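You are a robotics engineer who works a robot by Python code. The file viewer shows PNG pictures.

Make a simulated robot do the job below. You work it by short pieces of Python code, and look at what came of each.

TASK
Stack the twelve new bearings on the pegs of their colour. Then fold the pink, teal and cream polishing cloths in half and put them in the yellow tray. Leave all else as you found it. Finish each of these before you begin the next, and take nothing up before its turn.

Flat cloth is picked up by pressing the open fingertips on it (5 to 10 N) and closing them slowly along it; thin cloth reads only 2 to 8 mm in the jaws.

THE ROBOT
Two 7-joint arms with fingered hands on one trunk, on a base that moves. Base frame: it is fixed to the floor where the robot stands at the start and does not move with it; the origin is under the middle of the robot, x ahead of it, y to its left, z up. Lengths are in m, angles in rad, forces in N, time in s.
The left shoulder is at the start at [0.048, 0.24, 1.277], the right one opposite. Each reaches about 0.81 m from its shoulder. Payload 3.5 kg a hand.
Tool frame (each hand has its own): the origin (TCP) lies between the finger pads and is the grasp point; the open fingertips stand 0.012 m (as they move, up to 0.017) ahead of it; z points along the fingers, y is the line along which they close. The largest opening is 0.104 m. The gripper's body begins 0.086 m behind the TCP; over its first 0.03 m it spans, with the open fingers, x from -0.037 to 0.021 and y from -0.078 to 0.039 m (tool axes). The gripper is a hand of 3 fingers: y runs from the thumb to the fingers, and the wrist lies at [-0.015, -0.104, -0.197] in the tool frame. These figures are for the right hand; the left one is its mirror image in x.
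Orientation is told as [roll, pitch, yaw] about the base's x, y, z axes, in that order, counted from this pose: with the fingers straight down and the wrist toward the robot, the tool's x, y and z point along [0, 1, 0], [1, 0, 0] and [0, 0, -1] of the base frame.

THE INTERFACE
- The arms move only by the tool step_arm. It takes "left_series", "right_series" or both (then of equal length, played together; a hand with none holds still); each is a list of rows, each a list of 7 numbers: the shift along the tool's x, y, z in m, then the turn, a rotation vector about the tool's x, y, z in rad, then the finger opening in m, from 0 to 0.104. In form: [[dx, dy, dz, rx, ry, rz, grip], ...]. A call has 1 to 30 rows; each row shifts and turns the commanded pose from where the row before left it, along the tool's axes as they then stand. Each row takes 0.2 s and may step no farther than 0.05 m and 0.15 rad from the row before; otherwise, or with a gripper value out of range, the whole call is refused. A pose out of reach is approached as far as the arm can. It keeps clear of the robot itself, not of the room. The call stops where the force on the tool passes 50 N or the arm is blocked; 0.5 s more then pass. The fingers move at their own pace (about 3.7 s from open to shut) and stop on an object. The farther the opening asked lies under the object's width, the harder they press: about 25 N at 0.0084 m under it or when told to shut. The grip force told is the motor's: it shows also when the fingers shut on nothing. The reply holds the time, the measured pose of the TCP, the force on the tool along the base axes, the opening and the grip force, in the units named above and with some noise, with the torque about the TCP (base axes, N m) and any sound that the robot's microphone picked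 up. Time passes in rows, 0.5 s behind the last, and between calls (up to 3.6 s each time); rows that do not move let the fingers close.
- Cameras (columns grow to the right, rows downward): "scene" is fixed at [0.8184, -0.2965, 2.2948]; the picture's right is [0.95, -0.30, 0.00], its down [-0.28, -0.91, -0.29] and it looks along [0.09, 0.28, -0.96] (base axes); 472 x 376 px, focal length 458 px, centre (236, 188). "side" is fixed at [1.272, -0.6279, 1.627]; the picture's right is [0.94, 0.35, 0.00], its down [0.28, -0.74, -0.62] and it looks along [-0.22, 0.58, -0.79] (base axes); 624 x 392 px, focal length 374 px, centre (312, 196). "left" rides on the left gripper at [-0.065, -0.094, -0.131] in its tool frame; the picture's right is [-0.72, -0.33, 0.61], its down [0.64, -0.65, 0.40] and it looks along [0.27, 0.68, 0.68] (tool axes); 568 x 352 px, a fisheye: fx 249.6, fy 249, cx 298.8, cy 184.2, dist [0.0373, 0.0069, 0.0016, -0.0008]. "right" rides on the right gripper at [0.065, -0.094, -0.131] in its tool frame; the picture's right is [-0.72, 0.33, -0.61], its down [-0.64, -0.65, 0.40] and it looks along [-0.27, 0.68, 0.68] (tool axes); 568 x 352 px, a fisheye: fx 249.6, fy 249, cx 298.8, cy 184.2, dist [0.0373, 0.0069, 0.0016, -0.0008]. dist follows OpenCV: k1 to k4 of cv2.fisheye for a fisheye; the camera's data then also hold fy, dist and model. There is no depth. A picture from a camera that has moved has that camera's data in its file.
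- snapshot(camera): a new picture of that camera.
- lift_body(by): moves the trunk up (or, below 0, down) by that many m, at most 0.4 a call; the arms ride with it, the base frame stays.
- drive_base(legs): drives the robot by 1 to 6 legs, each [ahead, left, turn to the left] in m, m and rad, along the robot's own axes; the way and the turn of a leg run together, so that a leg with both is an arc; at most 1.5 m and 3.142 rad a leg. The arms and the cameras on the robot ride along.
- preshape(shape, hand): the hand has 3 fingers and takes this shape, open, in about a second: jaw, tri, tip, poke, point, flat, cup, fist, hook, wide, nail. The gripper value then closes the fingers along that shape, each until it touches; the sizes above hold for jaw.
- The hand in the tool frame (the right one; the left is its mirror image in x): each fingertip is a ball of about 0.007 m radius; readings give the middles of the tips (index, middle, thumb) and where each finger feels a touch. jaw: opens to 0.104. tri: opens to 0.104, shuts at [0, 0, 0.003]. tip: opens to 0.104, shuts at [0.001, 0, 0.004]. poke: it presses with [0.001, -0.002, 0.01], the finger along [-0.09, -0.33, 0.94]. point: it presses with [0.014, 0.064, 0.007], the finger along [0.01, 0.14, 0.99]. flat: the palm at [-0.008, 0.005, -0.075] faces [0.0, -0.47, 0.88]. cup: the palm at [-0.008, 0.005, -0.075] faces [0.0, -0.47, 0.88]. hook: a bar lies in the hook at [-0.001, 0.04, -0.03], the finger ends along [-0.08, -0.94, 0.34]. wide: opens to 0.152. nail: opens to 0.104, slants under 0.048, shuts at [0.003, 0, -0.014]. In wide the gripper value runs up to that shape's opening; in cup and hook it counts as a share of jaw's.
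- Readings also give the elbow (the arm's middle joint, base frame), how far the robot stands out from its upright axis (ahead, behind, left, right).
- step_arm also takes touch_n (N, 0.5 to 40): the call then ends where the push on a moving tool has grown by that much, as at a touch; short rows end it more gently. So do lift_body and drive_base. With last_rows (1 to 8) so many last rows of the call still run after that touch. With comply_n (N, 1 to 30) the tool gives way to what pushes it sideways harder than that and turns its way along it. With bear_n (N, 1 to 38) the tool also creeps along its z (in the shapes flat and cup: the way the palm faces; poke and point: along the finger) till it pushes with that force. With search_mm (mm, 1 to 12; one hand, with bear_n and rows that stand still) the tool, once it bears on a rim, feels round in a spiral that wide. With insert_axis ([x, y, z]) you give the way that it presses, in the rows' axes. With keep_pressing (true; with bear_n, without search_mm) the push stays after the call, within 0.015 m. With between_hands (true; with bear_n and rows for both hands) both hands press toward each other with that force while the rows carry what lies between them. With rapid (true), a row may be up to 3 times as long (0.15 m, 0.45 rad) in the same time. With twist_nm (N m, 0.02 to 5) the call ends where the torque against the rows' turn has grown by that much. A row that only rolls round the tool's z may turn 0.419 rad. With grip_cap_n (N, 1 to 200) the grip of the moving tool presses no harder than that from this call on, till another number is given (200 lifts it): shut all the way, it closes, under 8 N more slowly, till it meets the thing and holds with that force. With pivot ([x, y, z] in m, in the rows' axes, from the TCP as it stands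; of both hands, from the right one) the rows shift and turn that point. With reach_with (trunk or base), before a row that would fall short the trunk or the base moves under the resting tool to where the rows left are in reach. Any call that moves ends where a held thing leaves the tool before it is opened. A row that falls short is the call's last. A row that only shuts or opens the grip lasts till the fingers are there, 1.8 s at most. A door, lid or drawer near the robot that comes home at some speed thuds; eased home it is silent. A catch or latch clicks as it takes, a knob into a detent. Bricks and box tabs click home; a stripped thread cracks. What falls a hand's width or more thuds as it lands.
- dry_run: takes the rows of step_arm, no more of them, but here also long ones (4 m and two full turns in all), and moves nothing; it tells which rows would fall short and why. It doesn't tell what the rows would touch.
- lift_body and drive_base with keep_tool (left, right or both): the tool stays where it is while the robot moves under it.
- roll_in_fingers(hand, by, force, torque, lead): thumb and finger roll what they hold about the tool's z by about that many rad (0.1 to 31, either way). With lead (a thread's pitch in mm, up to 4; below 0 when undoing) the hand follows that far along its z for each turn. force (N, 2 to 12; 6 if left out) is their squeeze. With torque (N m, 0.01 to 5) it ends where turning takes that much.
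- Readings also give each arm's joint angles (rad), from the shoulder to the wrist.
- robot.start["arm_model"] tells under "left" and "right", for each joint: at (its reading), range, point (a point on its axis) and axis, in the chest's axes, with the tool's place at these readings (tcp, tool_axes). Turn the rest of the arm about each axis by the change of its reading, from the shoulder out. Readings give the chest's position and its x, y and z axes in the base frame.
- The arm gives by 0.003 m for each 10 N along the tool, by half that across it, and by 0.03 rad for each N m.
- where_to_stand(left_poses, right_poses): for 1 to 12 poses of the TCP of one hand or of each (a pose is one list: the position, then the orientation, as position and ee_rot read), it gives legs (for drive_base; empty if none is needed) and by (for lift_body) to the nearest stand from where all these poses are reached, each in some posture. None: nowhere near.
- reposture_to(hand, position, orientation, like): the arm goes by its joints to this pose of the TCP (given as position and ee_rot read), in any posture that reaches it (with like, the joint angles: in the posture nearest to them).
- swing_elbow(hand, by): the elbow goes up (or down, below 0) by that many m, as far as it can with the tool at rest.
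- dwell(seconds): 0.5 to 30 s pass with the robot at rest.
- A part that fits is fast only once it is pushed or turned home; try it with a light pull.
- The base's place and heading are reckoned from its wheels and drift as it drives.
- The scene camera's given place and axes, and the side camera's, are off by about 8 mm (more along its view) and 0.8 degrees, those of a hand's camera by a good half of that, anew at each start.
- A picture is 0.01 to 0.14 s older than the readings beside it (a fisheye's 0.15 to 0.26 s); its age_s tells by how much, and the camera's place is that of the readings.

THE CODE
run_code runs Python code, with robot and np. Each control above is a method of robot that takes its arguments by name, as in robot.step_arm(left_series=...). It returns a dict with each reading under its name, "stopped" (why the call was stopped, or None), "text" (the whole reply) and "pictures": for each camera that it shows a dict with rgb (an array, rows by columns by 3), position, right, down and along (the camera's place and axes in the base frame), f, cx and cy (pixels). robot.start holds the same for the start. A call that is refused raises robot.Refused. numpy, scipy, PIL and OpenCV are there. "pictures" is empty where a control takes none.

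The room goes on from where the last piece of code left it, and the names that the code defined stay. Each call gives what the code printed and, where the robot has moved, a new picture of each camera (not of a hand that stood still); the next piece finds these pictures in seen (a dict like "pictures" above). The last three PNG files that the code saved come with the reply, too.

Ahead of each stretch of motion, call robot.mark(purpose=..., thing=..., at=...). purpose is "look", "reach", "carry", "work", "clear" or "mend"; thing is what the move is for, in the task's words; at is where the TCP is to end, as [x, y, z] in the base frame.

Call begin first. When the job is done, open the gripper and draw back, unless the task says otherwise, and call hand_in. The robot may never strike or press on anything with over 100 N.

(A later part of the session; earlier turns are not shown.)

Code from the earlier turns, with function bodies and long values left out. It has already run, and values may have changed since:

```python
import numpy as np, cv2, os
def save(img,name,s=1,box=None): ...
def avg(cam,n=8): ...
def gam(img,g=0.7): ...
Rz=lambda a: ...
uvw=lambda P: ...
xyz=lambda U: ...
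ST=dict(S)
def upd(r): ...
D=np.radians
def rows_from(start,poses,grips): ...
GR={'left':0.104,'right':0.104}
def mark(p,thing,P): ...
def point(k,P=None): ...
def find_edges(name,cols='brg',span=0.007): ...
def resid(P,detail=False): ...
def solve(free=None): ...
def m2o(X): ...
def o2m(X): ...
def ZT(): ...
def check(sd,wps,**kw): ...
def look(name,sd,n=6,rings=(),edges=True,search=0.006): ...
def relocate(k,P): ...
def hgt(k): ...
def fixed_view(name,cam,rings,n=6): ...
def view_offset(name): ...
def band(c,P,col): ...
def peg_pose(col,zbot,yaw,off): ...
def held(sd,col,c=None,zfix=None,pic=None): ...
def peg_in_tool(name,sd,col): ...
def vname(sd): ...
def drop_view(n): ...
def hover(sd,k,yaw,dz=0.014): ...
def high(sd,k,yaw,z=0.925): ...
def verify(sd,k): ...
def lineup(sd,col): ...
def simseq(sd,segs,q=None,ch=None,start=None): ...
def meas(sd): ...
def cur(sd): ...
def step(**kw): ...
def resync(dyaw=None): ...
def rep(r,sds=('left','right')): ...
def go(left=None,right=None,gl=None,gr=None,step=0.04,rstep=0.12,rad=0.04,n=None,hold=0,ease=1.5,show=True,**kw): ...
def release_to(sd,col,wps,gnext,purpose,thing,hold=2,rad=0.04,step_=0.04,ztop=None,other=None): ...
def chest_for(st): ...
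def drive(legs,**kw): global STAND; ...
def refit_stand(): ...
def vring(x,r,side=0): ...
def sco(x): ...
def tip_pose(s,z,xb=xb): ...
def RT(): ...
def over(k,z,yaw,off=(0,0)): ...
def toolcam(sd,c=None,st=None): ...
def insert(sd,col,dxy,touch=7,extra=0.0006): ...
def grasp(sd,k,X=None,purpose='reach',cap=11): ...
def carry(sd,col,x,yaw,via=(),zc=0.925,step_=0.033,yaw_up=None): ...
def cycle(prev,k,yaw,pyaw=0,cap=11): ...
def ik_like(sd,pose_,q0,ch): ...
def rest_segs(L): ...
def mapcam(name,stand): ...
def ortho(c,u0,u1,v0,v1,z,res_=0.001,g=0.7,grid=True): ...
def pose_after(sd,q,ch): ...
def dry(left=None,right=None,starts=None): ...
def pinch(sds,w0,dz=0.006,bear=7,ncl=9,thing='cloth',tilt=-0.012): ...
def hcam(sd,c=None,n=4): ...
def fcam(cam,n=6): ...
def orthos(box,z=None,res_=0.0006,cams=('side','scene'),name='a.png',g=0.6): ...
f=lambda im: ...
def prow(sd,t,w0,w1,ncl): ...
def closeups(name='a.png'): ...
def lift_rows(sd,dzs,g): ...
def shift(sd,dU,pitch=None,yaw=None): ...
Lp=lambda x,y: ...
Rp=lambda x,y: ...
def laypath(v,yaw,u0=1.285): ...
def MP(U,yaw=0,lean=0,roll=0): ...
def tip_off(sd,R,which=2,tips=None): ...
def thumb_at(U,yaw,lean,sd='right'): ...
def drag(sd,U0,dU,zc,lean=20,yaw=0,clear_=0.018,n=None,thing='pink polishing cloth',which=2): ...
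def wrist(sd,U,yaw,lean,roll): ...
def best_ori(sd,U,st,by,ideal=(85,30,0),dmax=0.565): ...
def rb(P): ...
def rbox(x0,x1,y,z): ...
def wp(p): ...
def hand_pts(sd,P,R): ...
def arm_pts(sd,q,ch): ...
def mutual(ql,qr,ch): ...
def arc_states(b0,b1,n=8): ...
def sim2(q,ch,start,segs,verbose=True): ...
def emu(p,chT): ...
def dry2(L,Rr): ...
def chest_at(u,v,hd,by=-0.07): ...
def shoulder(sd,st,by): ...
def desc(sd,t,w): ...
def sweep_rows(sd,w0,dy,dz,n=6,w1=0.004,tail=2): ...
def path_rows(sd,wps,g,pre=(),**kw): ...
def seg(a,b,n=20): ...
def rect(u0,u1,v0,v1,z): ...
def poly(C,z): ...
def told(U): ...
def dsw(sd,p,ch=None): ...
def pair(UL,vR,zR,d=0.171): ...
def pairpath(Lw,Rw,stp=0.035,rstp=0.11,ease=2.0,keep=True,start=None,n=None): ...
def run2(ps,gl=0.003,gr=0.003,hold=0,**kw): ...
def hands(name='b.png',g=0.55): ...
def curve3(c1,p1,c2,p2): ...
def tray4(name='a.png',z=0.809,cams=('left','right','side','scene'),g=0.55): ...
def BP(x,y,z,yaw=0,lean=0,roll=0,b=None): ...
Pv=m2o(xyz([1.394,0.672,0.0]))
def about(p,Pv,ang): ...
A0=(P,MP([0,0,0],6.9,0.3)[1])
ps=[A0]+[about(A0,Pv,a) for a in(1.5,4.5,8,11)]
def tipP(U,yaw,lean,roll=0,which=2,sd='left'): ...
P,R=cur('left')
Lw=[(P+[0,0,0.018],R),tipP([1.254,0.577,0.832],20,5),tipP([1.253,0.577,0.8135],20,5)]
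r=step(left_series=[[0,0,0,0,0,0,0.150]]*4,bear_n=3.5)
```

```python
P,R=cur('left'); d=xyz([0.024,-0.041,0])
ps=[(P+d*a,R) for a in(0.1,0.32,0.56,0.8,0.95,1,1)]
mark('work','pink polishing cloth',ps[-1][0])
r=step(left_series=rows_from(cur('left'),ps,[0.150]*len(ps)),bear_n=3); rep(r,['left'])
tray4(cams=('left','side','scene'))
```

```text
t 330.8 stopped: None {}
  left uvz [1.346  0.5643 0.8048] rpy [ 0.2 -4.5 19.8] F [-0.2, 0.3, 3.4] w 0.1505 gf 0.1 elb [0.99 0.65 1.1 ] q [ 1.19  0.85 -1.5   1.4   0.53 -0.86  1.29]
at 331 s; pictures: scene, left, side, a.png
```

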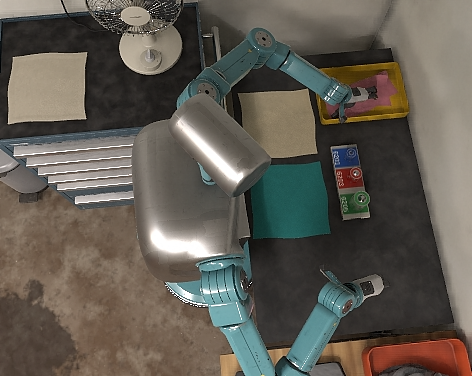

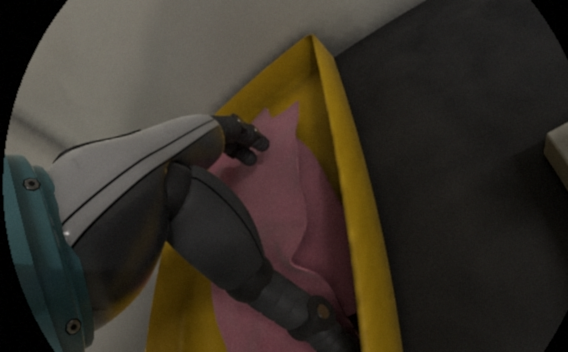

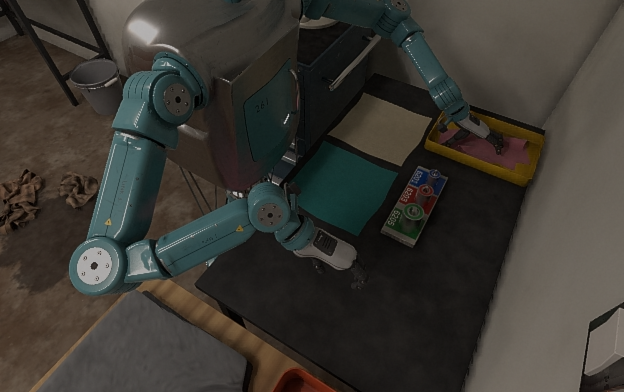

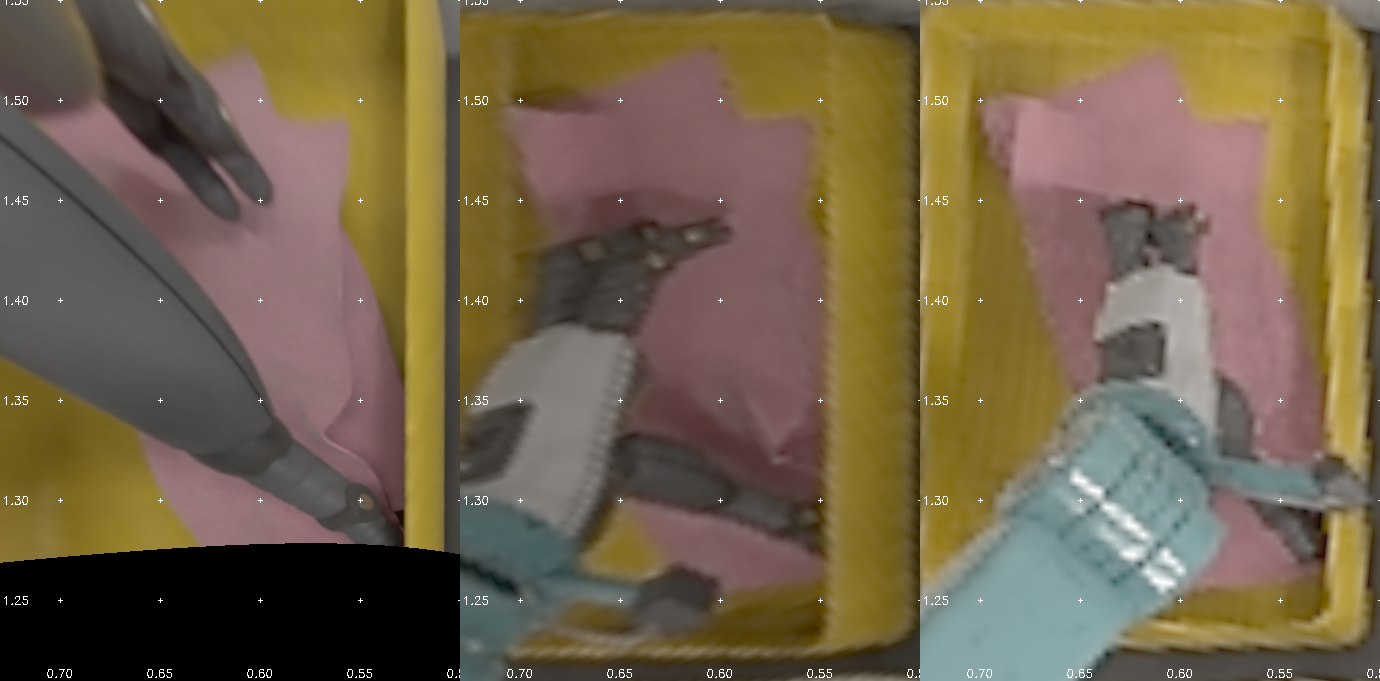

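```python
P,R=cur('left')
Lw=[(P+[0,0,0.03],R),MP([1.325,0.585,0.885],28,3)]
mark('mend','pink polishing cloth',Lw[-1][0])
r=go(left=Lw,gl=lambda i,n:max(0.104,0.150-0.012*max(0,i-1)),step=0.025,rad=0.02)
r=upd(robot.preshape(shape='jaw',hand='left')); rep(r,['left']); GR['left']=0.104
tray4(cams=('left','side','scene')); save(gam(avg('left',8)['rgb'],0.45),'b.png',s=3,box=(150,0,568,352))
```

```text
t 332.4 stopped: None {}
  left uvz [1.3148 0.5851 0.8838] rpy [ 0.  -2.7 27.7] F [0.0, 0.0, 0.4] w 0.1072 gf 2.2 elb [0.97 0.68 1.13] q [ 1.27  1.01 -1.42  1.67  0.65 -1.13  1.32]
t 333.3 stopped: None {}
  left uvz [1.3149 0.5849 0.8838] rpy [ 0.  -2.7 27.7] F [-0.1, -0.2, 0.4] w 0.0988 gf 0.0 elb [0.97 0.68 1.13] q [ 1.28  1.01 -1.42  1.67  0.65 -1.13  1.32]
at 333 s; pictures: scene, left, side, a.png, b.png
```

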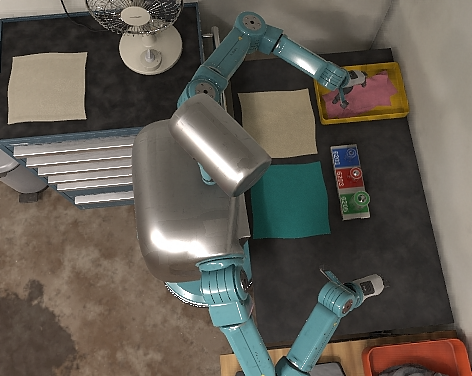

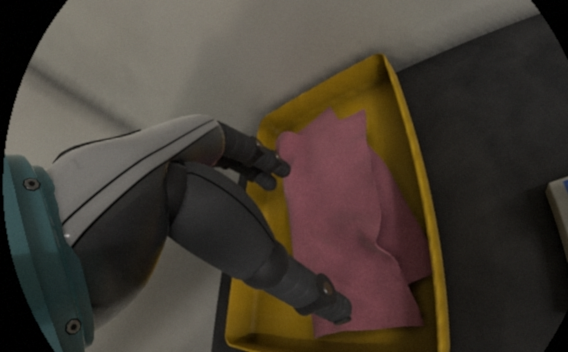

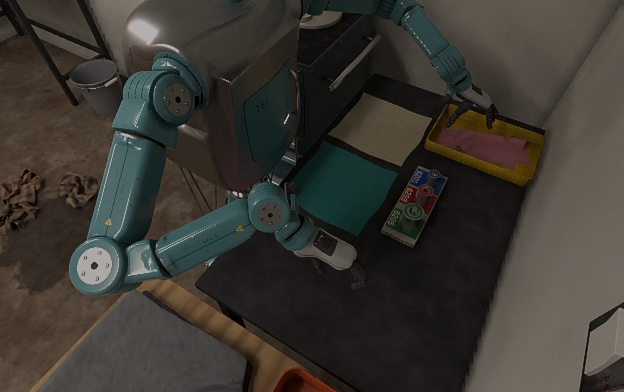

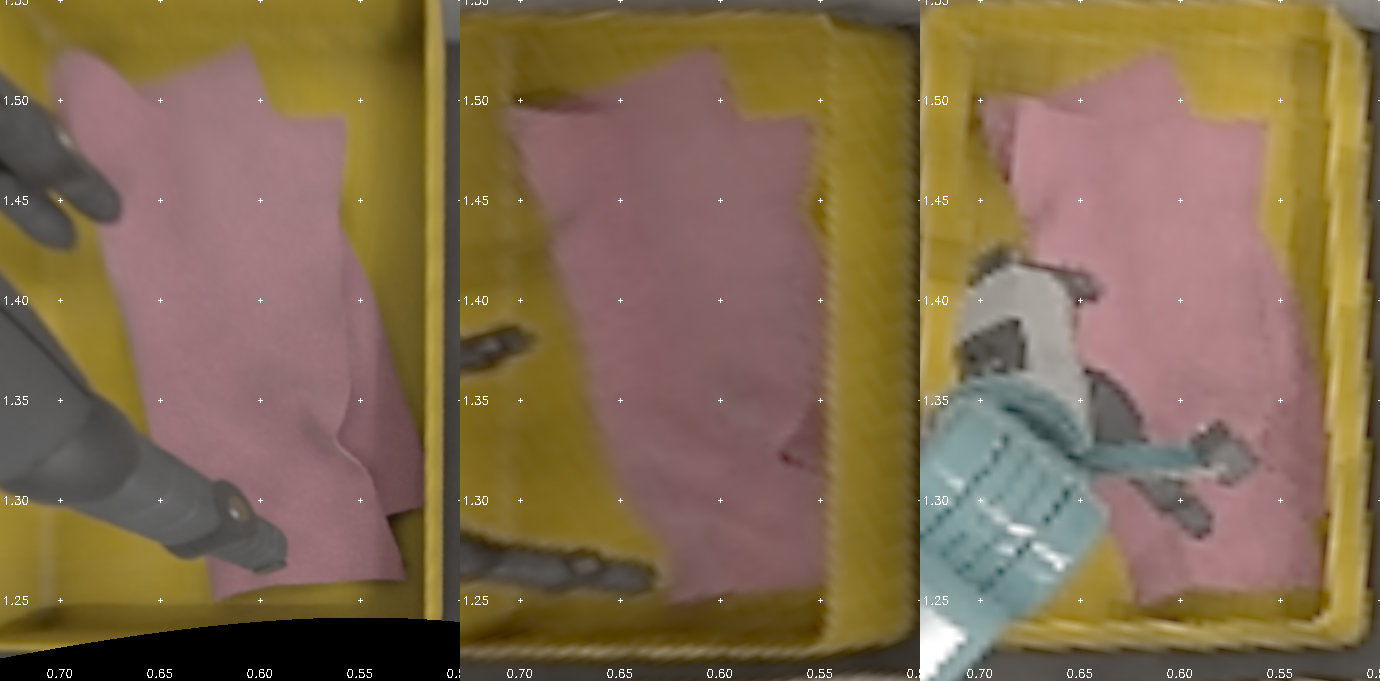

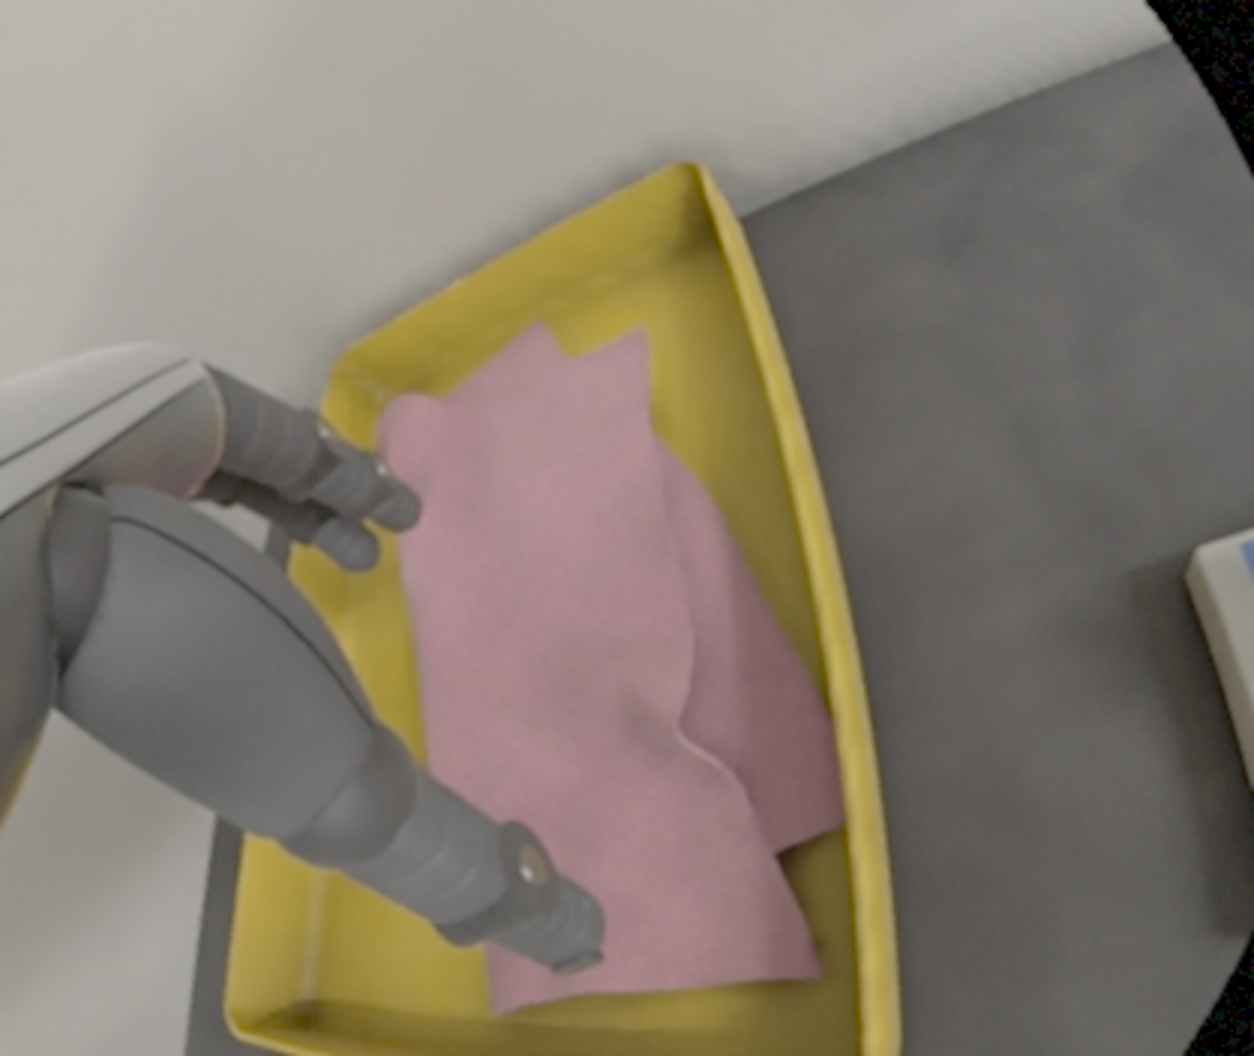

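```python
T0=MP([1.356,0.6125,0.8195],12.5,0)
Lw=[MP([1.352,0.609,0.845],15,0.5),T0]
mark('mend','pink polishing cloth',T0[0])
r=go(left=Lw,gl=0.100,step=0.025,rad=0.02)
r=step(left_series=[[0,0,0,0,0,0,0.100]]*3,bear_n=4); rep(r,['left']); print(r['left_wrist_torque'])
if r['left_force'][2]<1.5:
    r=step(left_series=[[0,0,0,0,0,0,0.100]]*3,bear_n=4); rep(r,['left']); print(r['left_wrist_torque'])
A0=cur('left'); Pv=m2o(xyz([1.40,0.61,0]))
ps=[]
for a in(0.1,0.32,0.56,0.8,0.95,1,1):
    p=about(A0,Pv,-12*a); ps.append((p[0]+xyz([0,0.028*a,0]),p[1]))
mark('work','pink polishing cloth',ps[-1][0])
r=step(left_series=rows_from(cur('left'),ps,[0.100]*len(ps)),bear_n=4); rep(r,['left']); print(r['left_wrist_torque'])
tray4(cams=('left','side','scene'))
```

```text
t 334.6 stopped: None {}
  left uvz [1.3446 0.6126 0.8189] rpy [ 0.1 -0.  12.5] F [0.4, -0.1, 0.3] w 0.0969 gf 0.1 elb [0.99 0.66 1.12] q [ 1.25  0.92 -1.5   1.28  0.88 -0.72  0.85]
t 335.5 stopped: None {'left_mean force': [0.21, 0.1, 1.08]}
  left uvz [1.3455 0.6127 0.8167] rpy [ 0.1 -0.1 12.5] F [0.2, 0.1, 1.7] w 0.0969 gf 0.1 elb [0.99 0.66 1.12] q [ 1.24  0.92 -1.5   1.27  0.88 -0.71  0.86]
[0.01, 0.06, 0.01]
t 337.1 stopped: None {}
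  left uvz [1.3474 0.649  0.8163] rpy [-0.  -0.4  0.2] F [-0.2, -1.3, 2.7] w 0.0969 gf 0.1 elb [0.98 0.67 1.12] q [ 1.24  0.93 -1.49  1.09  1.32 -0.55  0.22]
[0.09, -0.19, 0.01]
at 337 s; pictures: scene, left, side, a.png
```

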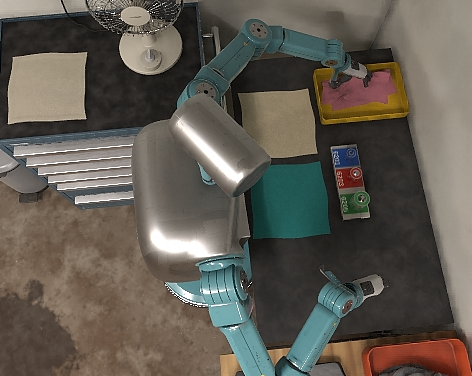

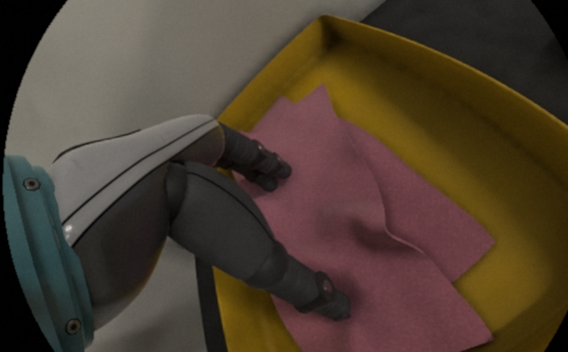

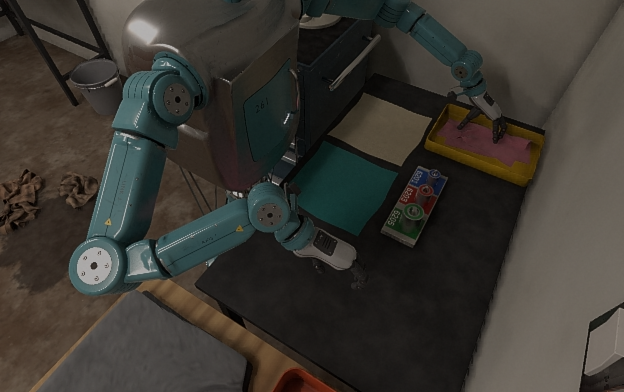

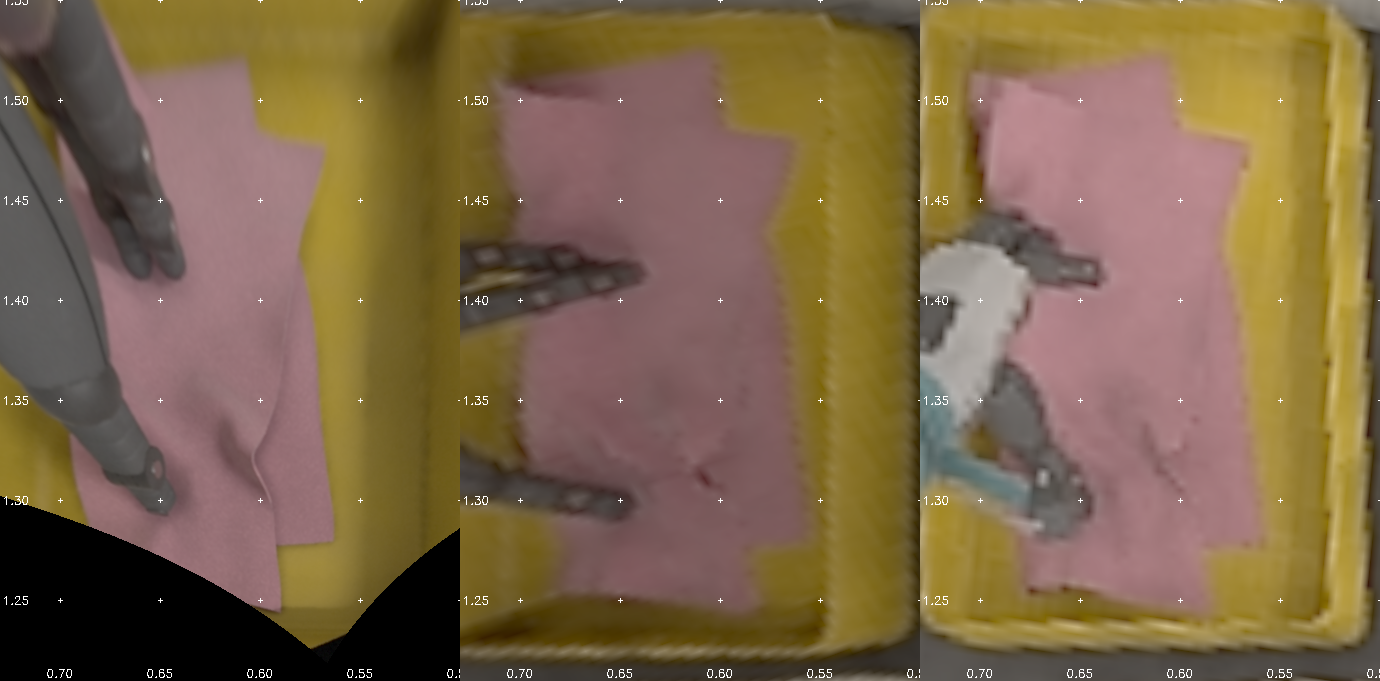

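```python
P,R=cur('left')
Lw=[(P+[0,0,0.025],R),MP([1.397,0.577,0.852],-2,0.3)]
mark('mend','pink polishing cloth',Lw[-1][0])
r=go(left=Lw,gl=0.100,step=0.03,rad=0.015)
r=upd(robot.preshape(shape='wide',hand='left')); print(r['left_grip_width'],r['left_fingertips'])
P,R=cur('left')
ps=[(P+[0,0,-0.02*a],R) for a in(0.1,0.25,0.4,0.55,0.7,0.85,1,1)]
r=step(left_series=rows_from((P,R),ps,[0.110]*len(ps))); rep(r,['left']); print(r['left_fingertips'])
tray4(cams=('left','side','scene'))
```

```text
t 338.5 stopped: None {}
  left uvz [1.3858 0.5779 0.8504] rpy [ 0.  0. -2.] F [0.1, 0.1, 0.1] w 0.0969 gf 0.1 elb [1.02 0.64 1.12] q [ 1.33  0.8  -1.47  1.11  1.2  -0.69  0.36]
0.1486 [[-0.0066, 0.0814, -0.0134], [0.0123, 0.0814, -0.0109], [0.001, -0.0821, -0.0141]]
t 341.5 stopped: None {}
  left uvz [1.3863 0.5772 0.8299] rpy [ 0.  0. -2.] F [0.2, 0.0, 0.4] w 0.1056 gf 0.1 elb [1.02 0.63 1.11] q [ 1.29  0.77 -1.47  1.05  1.2  -0.65  0.34]
[[-0.0056, 0.0557, 0.0031], [0.0115, 0.0591, 0.0032], [0.0006, -0.0572, 0.002]]
at 341 s; pictures: scene, left, side, a.png
```

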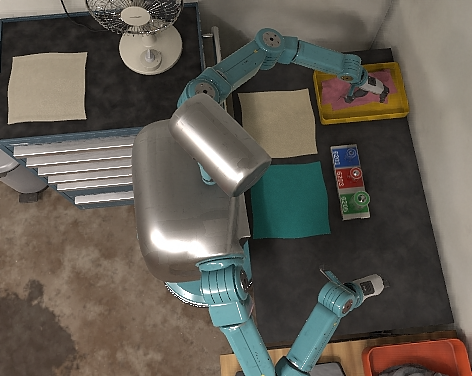

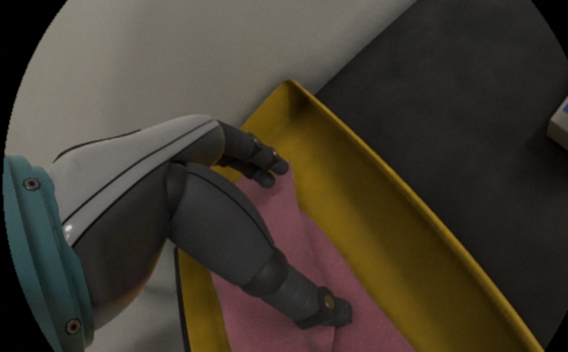

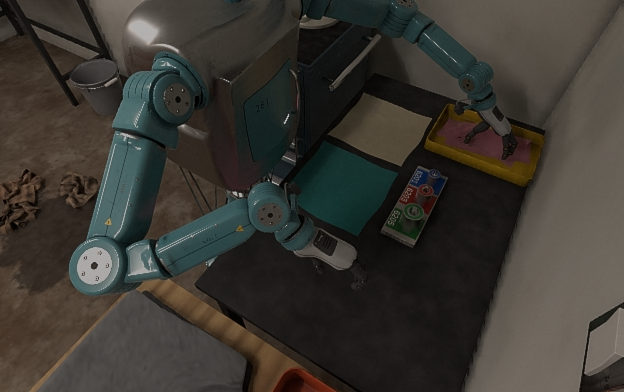

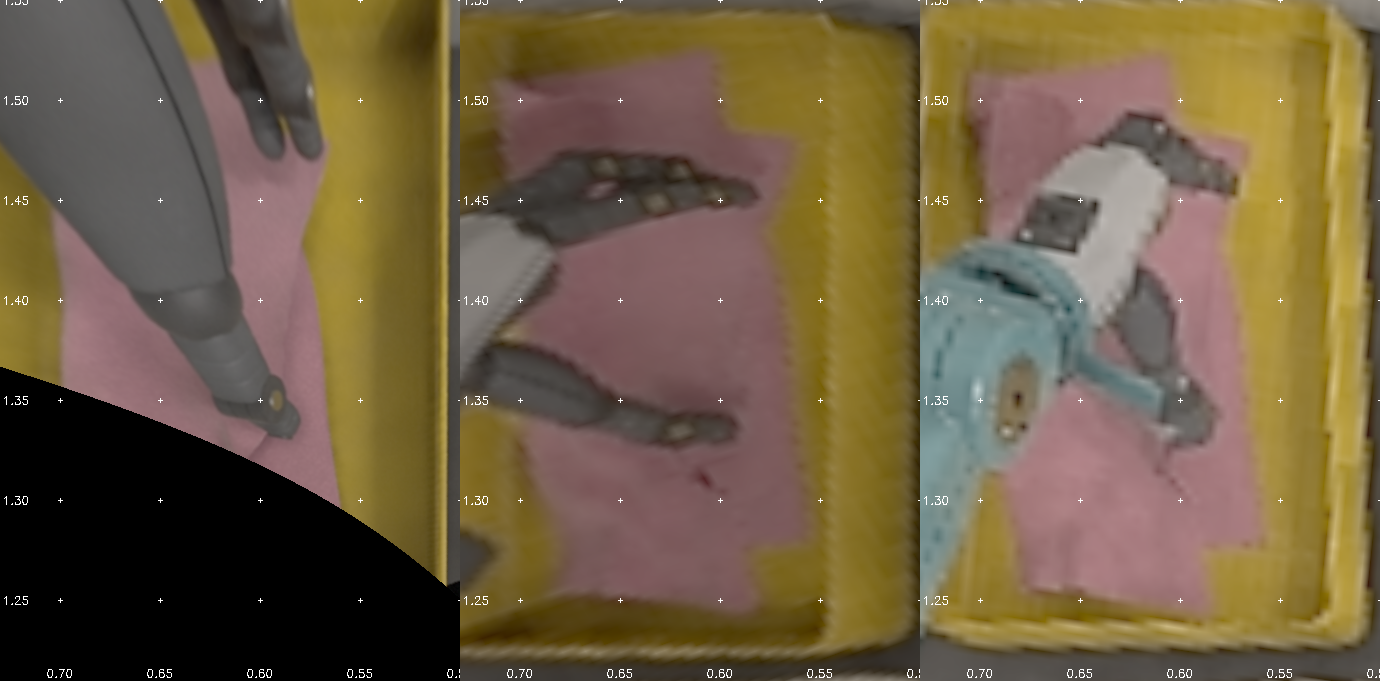

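```python
T0=tipP([1.342,0.576,0.8135],-2.5,0.4)
mark('mend','pink polishing cloth',T0[0])
r=go(left=[T0],gl=0.110,step=0.008)
r=step(left_series=[[0,0,0,0,0,0,0.110]]*4,bear_n=5); rep(r,['left']); print(r['left_wrist_torque'])
P,R=cur('left'); t0=np.array(ST['left_fingertips'][2]); t1=np.array([0.0003,-0.0805,-0.0128]); TH0=P+R@t0; print(uvw(TH0))
if r['left_force'][2]>2:
    ps=[];gs=[]
    for s in np.linspace(0,1,13)[1:]:
        t=t0+(t1-t0)*[s,s,0.68*s+0.32*s*s]; R2=Rz(D(8*s))@R; ps.append((TH0-R2@t,R2)); gs.append(0.110+0.038*s)
    ps+=[ps[-1]]; gs+=[gs[-1]]
    mark('work','pink polishing cloth',ps[-1][0])
    r=step(left_series=rows_from(cur('left'),ps,gs),bear_n=5); rep(r,['left']); print(r['left_wrist_torque'],r['left_fingertips'])
    P,R=meas('left'); print([np.round(uvw(P+R@np.array(t)),4) for t in r['left_fingertips']])
tray4(cams=('left','side','scene'))
```

```text
t 342.5 stopped: None {}
  left uvz [1.3886 0.5726 0.8158] rpy [ 0.  -0.5 -2.5] F [0.9, 0.3, 0.5] w 0.111 gf 0.0 elb [1.02 0.62 1.11] q [ 1.26  0.74 -1.46  1.01  1.2  -0.61  0.32]
t 343.5 stopped: None {'left_mean force': [0.21, 0.44, 2.67]}
  left uvz [1.3894 0.5726 0.8134] rpy [ 0.  -0.8 -2.4] F [-0.2, 0.6, 5.5] w 0.1106 gf 0.0 elb [1.02 0.62 1.1 ] q [ 1.26  0.74 -1.46  1.    1.19 -0.6   0.31]
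[-0.01, -0.03, -0.03]
[1.3265 0.5753 0.8131]
t 346.7 stopped: None {'left_touch': [[-0.006, 0.0789, -0.0041], None, None]}
  left uvz [1.4059 0.5831 0.7992] rpy [-0.1 -0.3  5.7] F [-0.3, -0.1, 5.1] w 0.1497 gf 7.4 elb [1.04 0.6  1.1 ] q [ 1.25  0.63 -1.45  0.82  1.14 -0.6   0.42]
[0.06, 0.28, 0.01] [[-0.0059, 0.0776, -0.0107], [0.011, 0.0819, -0.0134], [0.0002, -0.0825, -0.0138]]
[array([1.4837, 0.585 , 0.8103]), array([1.4863, 0.6022, 0.813 ]), array([1.3237, 0.5752, 0.8126])]
at 347 s; pictures: scene, left, side, a.png
```

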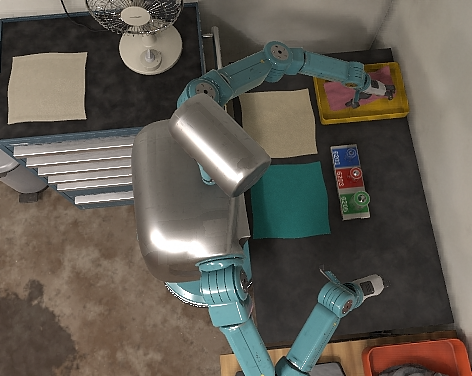

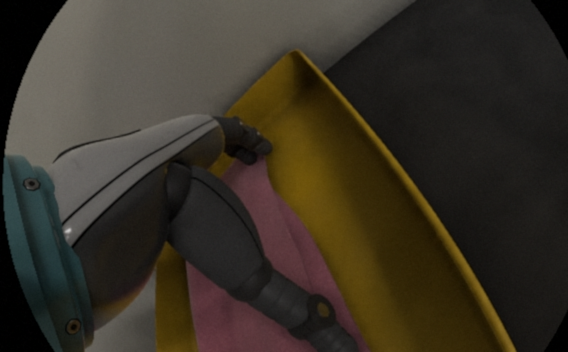

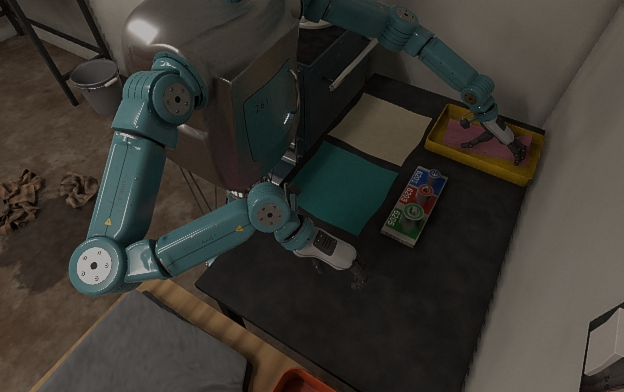

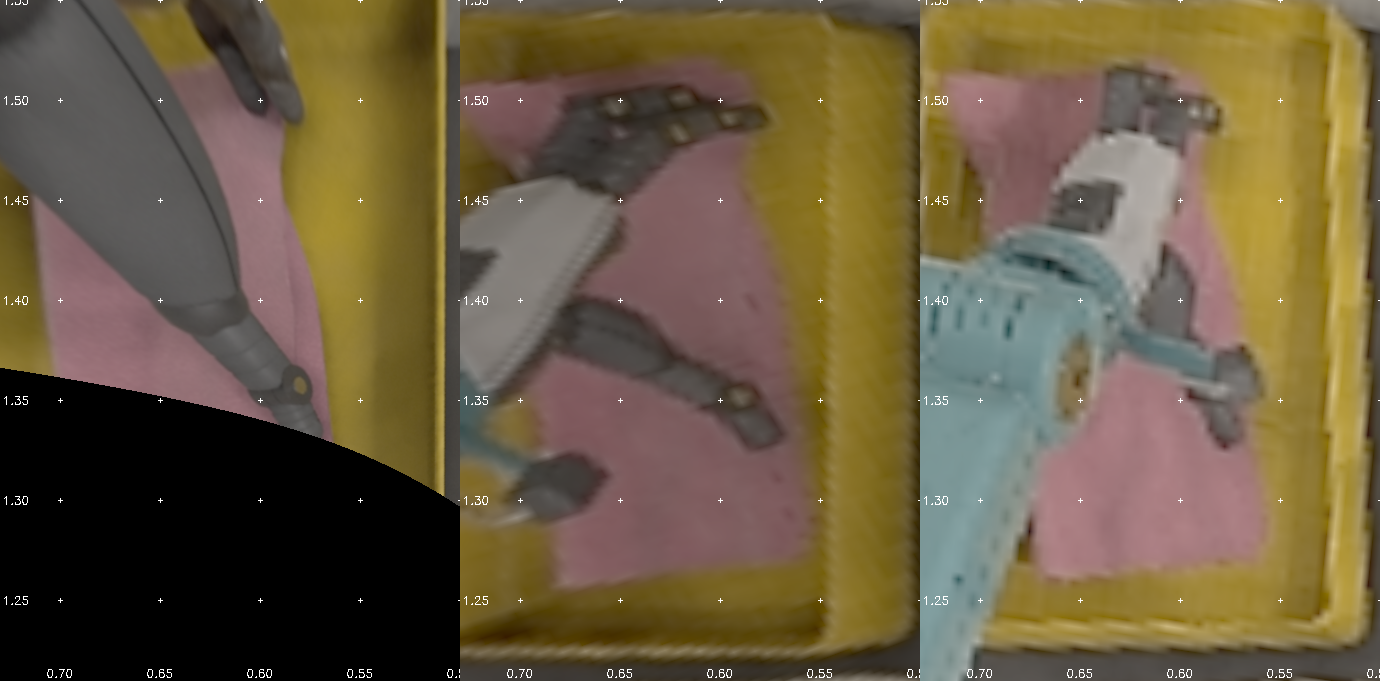

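```python
A0=cur('left'); Pv=A0[0]+A0[1]@np.array(ST['left_fingertips'][2])
ps=[]
for a in(0.15,0.45,0.8,1,1):
    p=about(A0,Pv,-6.5*a); ps.append((p[0]+xyz([-0.005*a,-0.010*a,0]),p[1]))
mark('work','pink polishing cloth',ps[-1][0])
r=step(left_series=rows_from(cur('left'),ps,[0.148]*len(ps)),bear_n=4); rep(r,['left'])
P,R=cur('left')
Lw=[(P+[0,0,0.045],R),MP([1.31,0.52,0.935],12,5)]
mark('clear','pink polishing cloth',Lw[-1][0])
r=go(left=Lw,gl=lambda i,n:0.148 if i<2 else 0.10,step=0.03,rad=0.025,hold=1)
tray4(cams=('left','side','scene')); save(gam(avg('left',8)['rgb'],0.45),'b.png',s=3,box=(150,0,568,352))
```

```text
t 348.3 stopped: None {}
  left uvz [1.4016 0.5632 0.8   ] rpy [-0.1 -0.2 -0.9] F [1.0, 0.4, 3.5] w 0.1467 gf 0.6 elb [1.04 0.6  1.1 ] q [ 1.24  0.65 -1.44  0.88  1.2  -0.59  0.29]
t 350.4 stopped: None {}
  left uvz [1.2999 0.52   0.9337] rpy [-0.1 -5.1 12. ] F [0.0, 0.2, 0.1] w 0.1015 gf 0.0 elb [0.96 0.69 1.15] q [ 1.33  1.05 -1.39  1.9   0.69 -1.14  1.18]
at 350 s; pictures: scene, left, side, a.png, b.png
```

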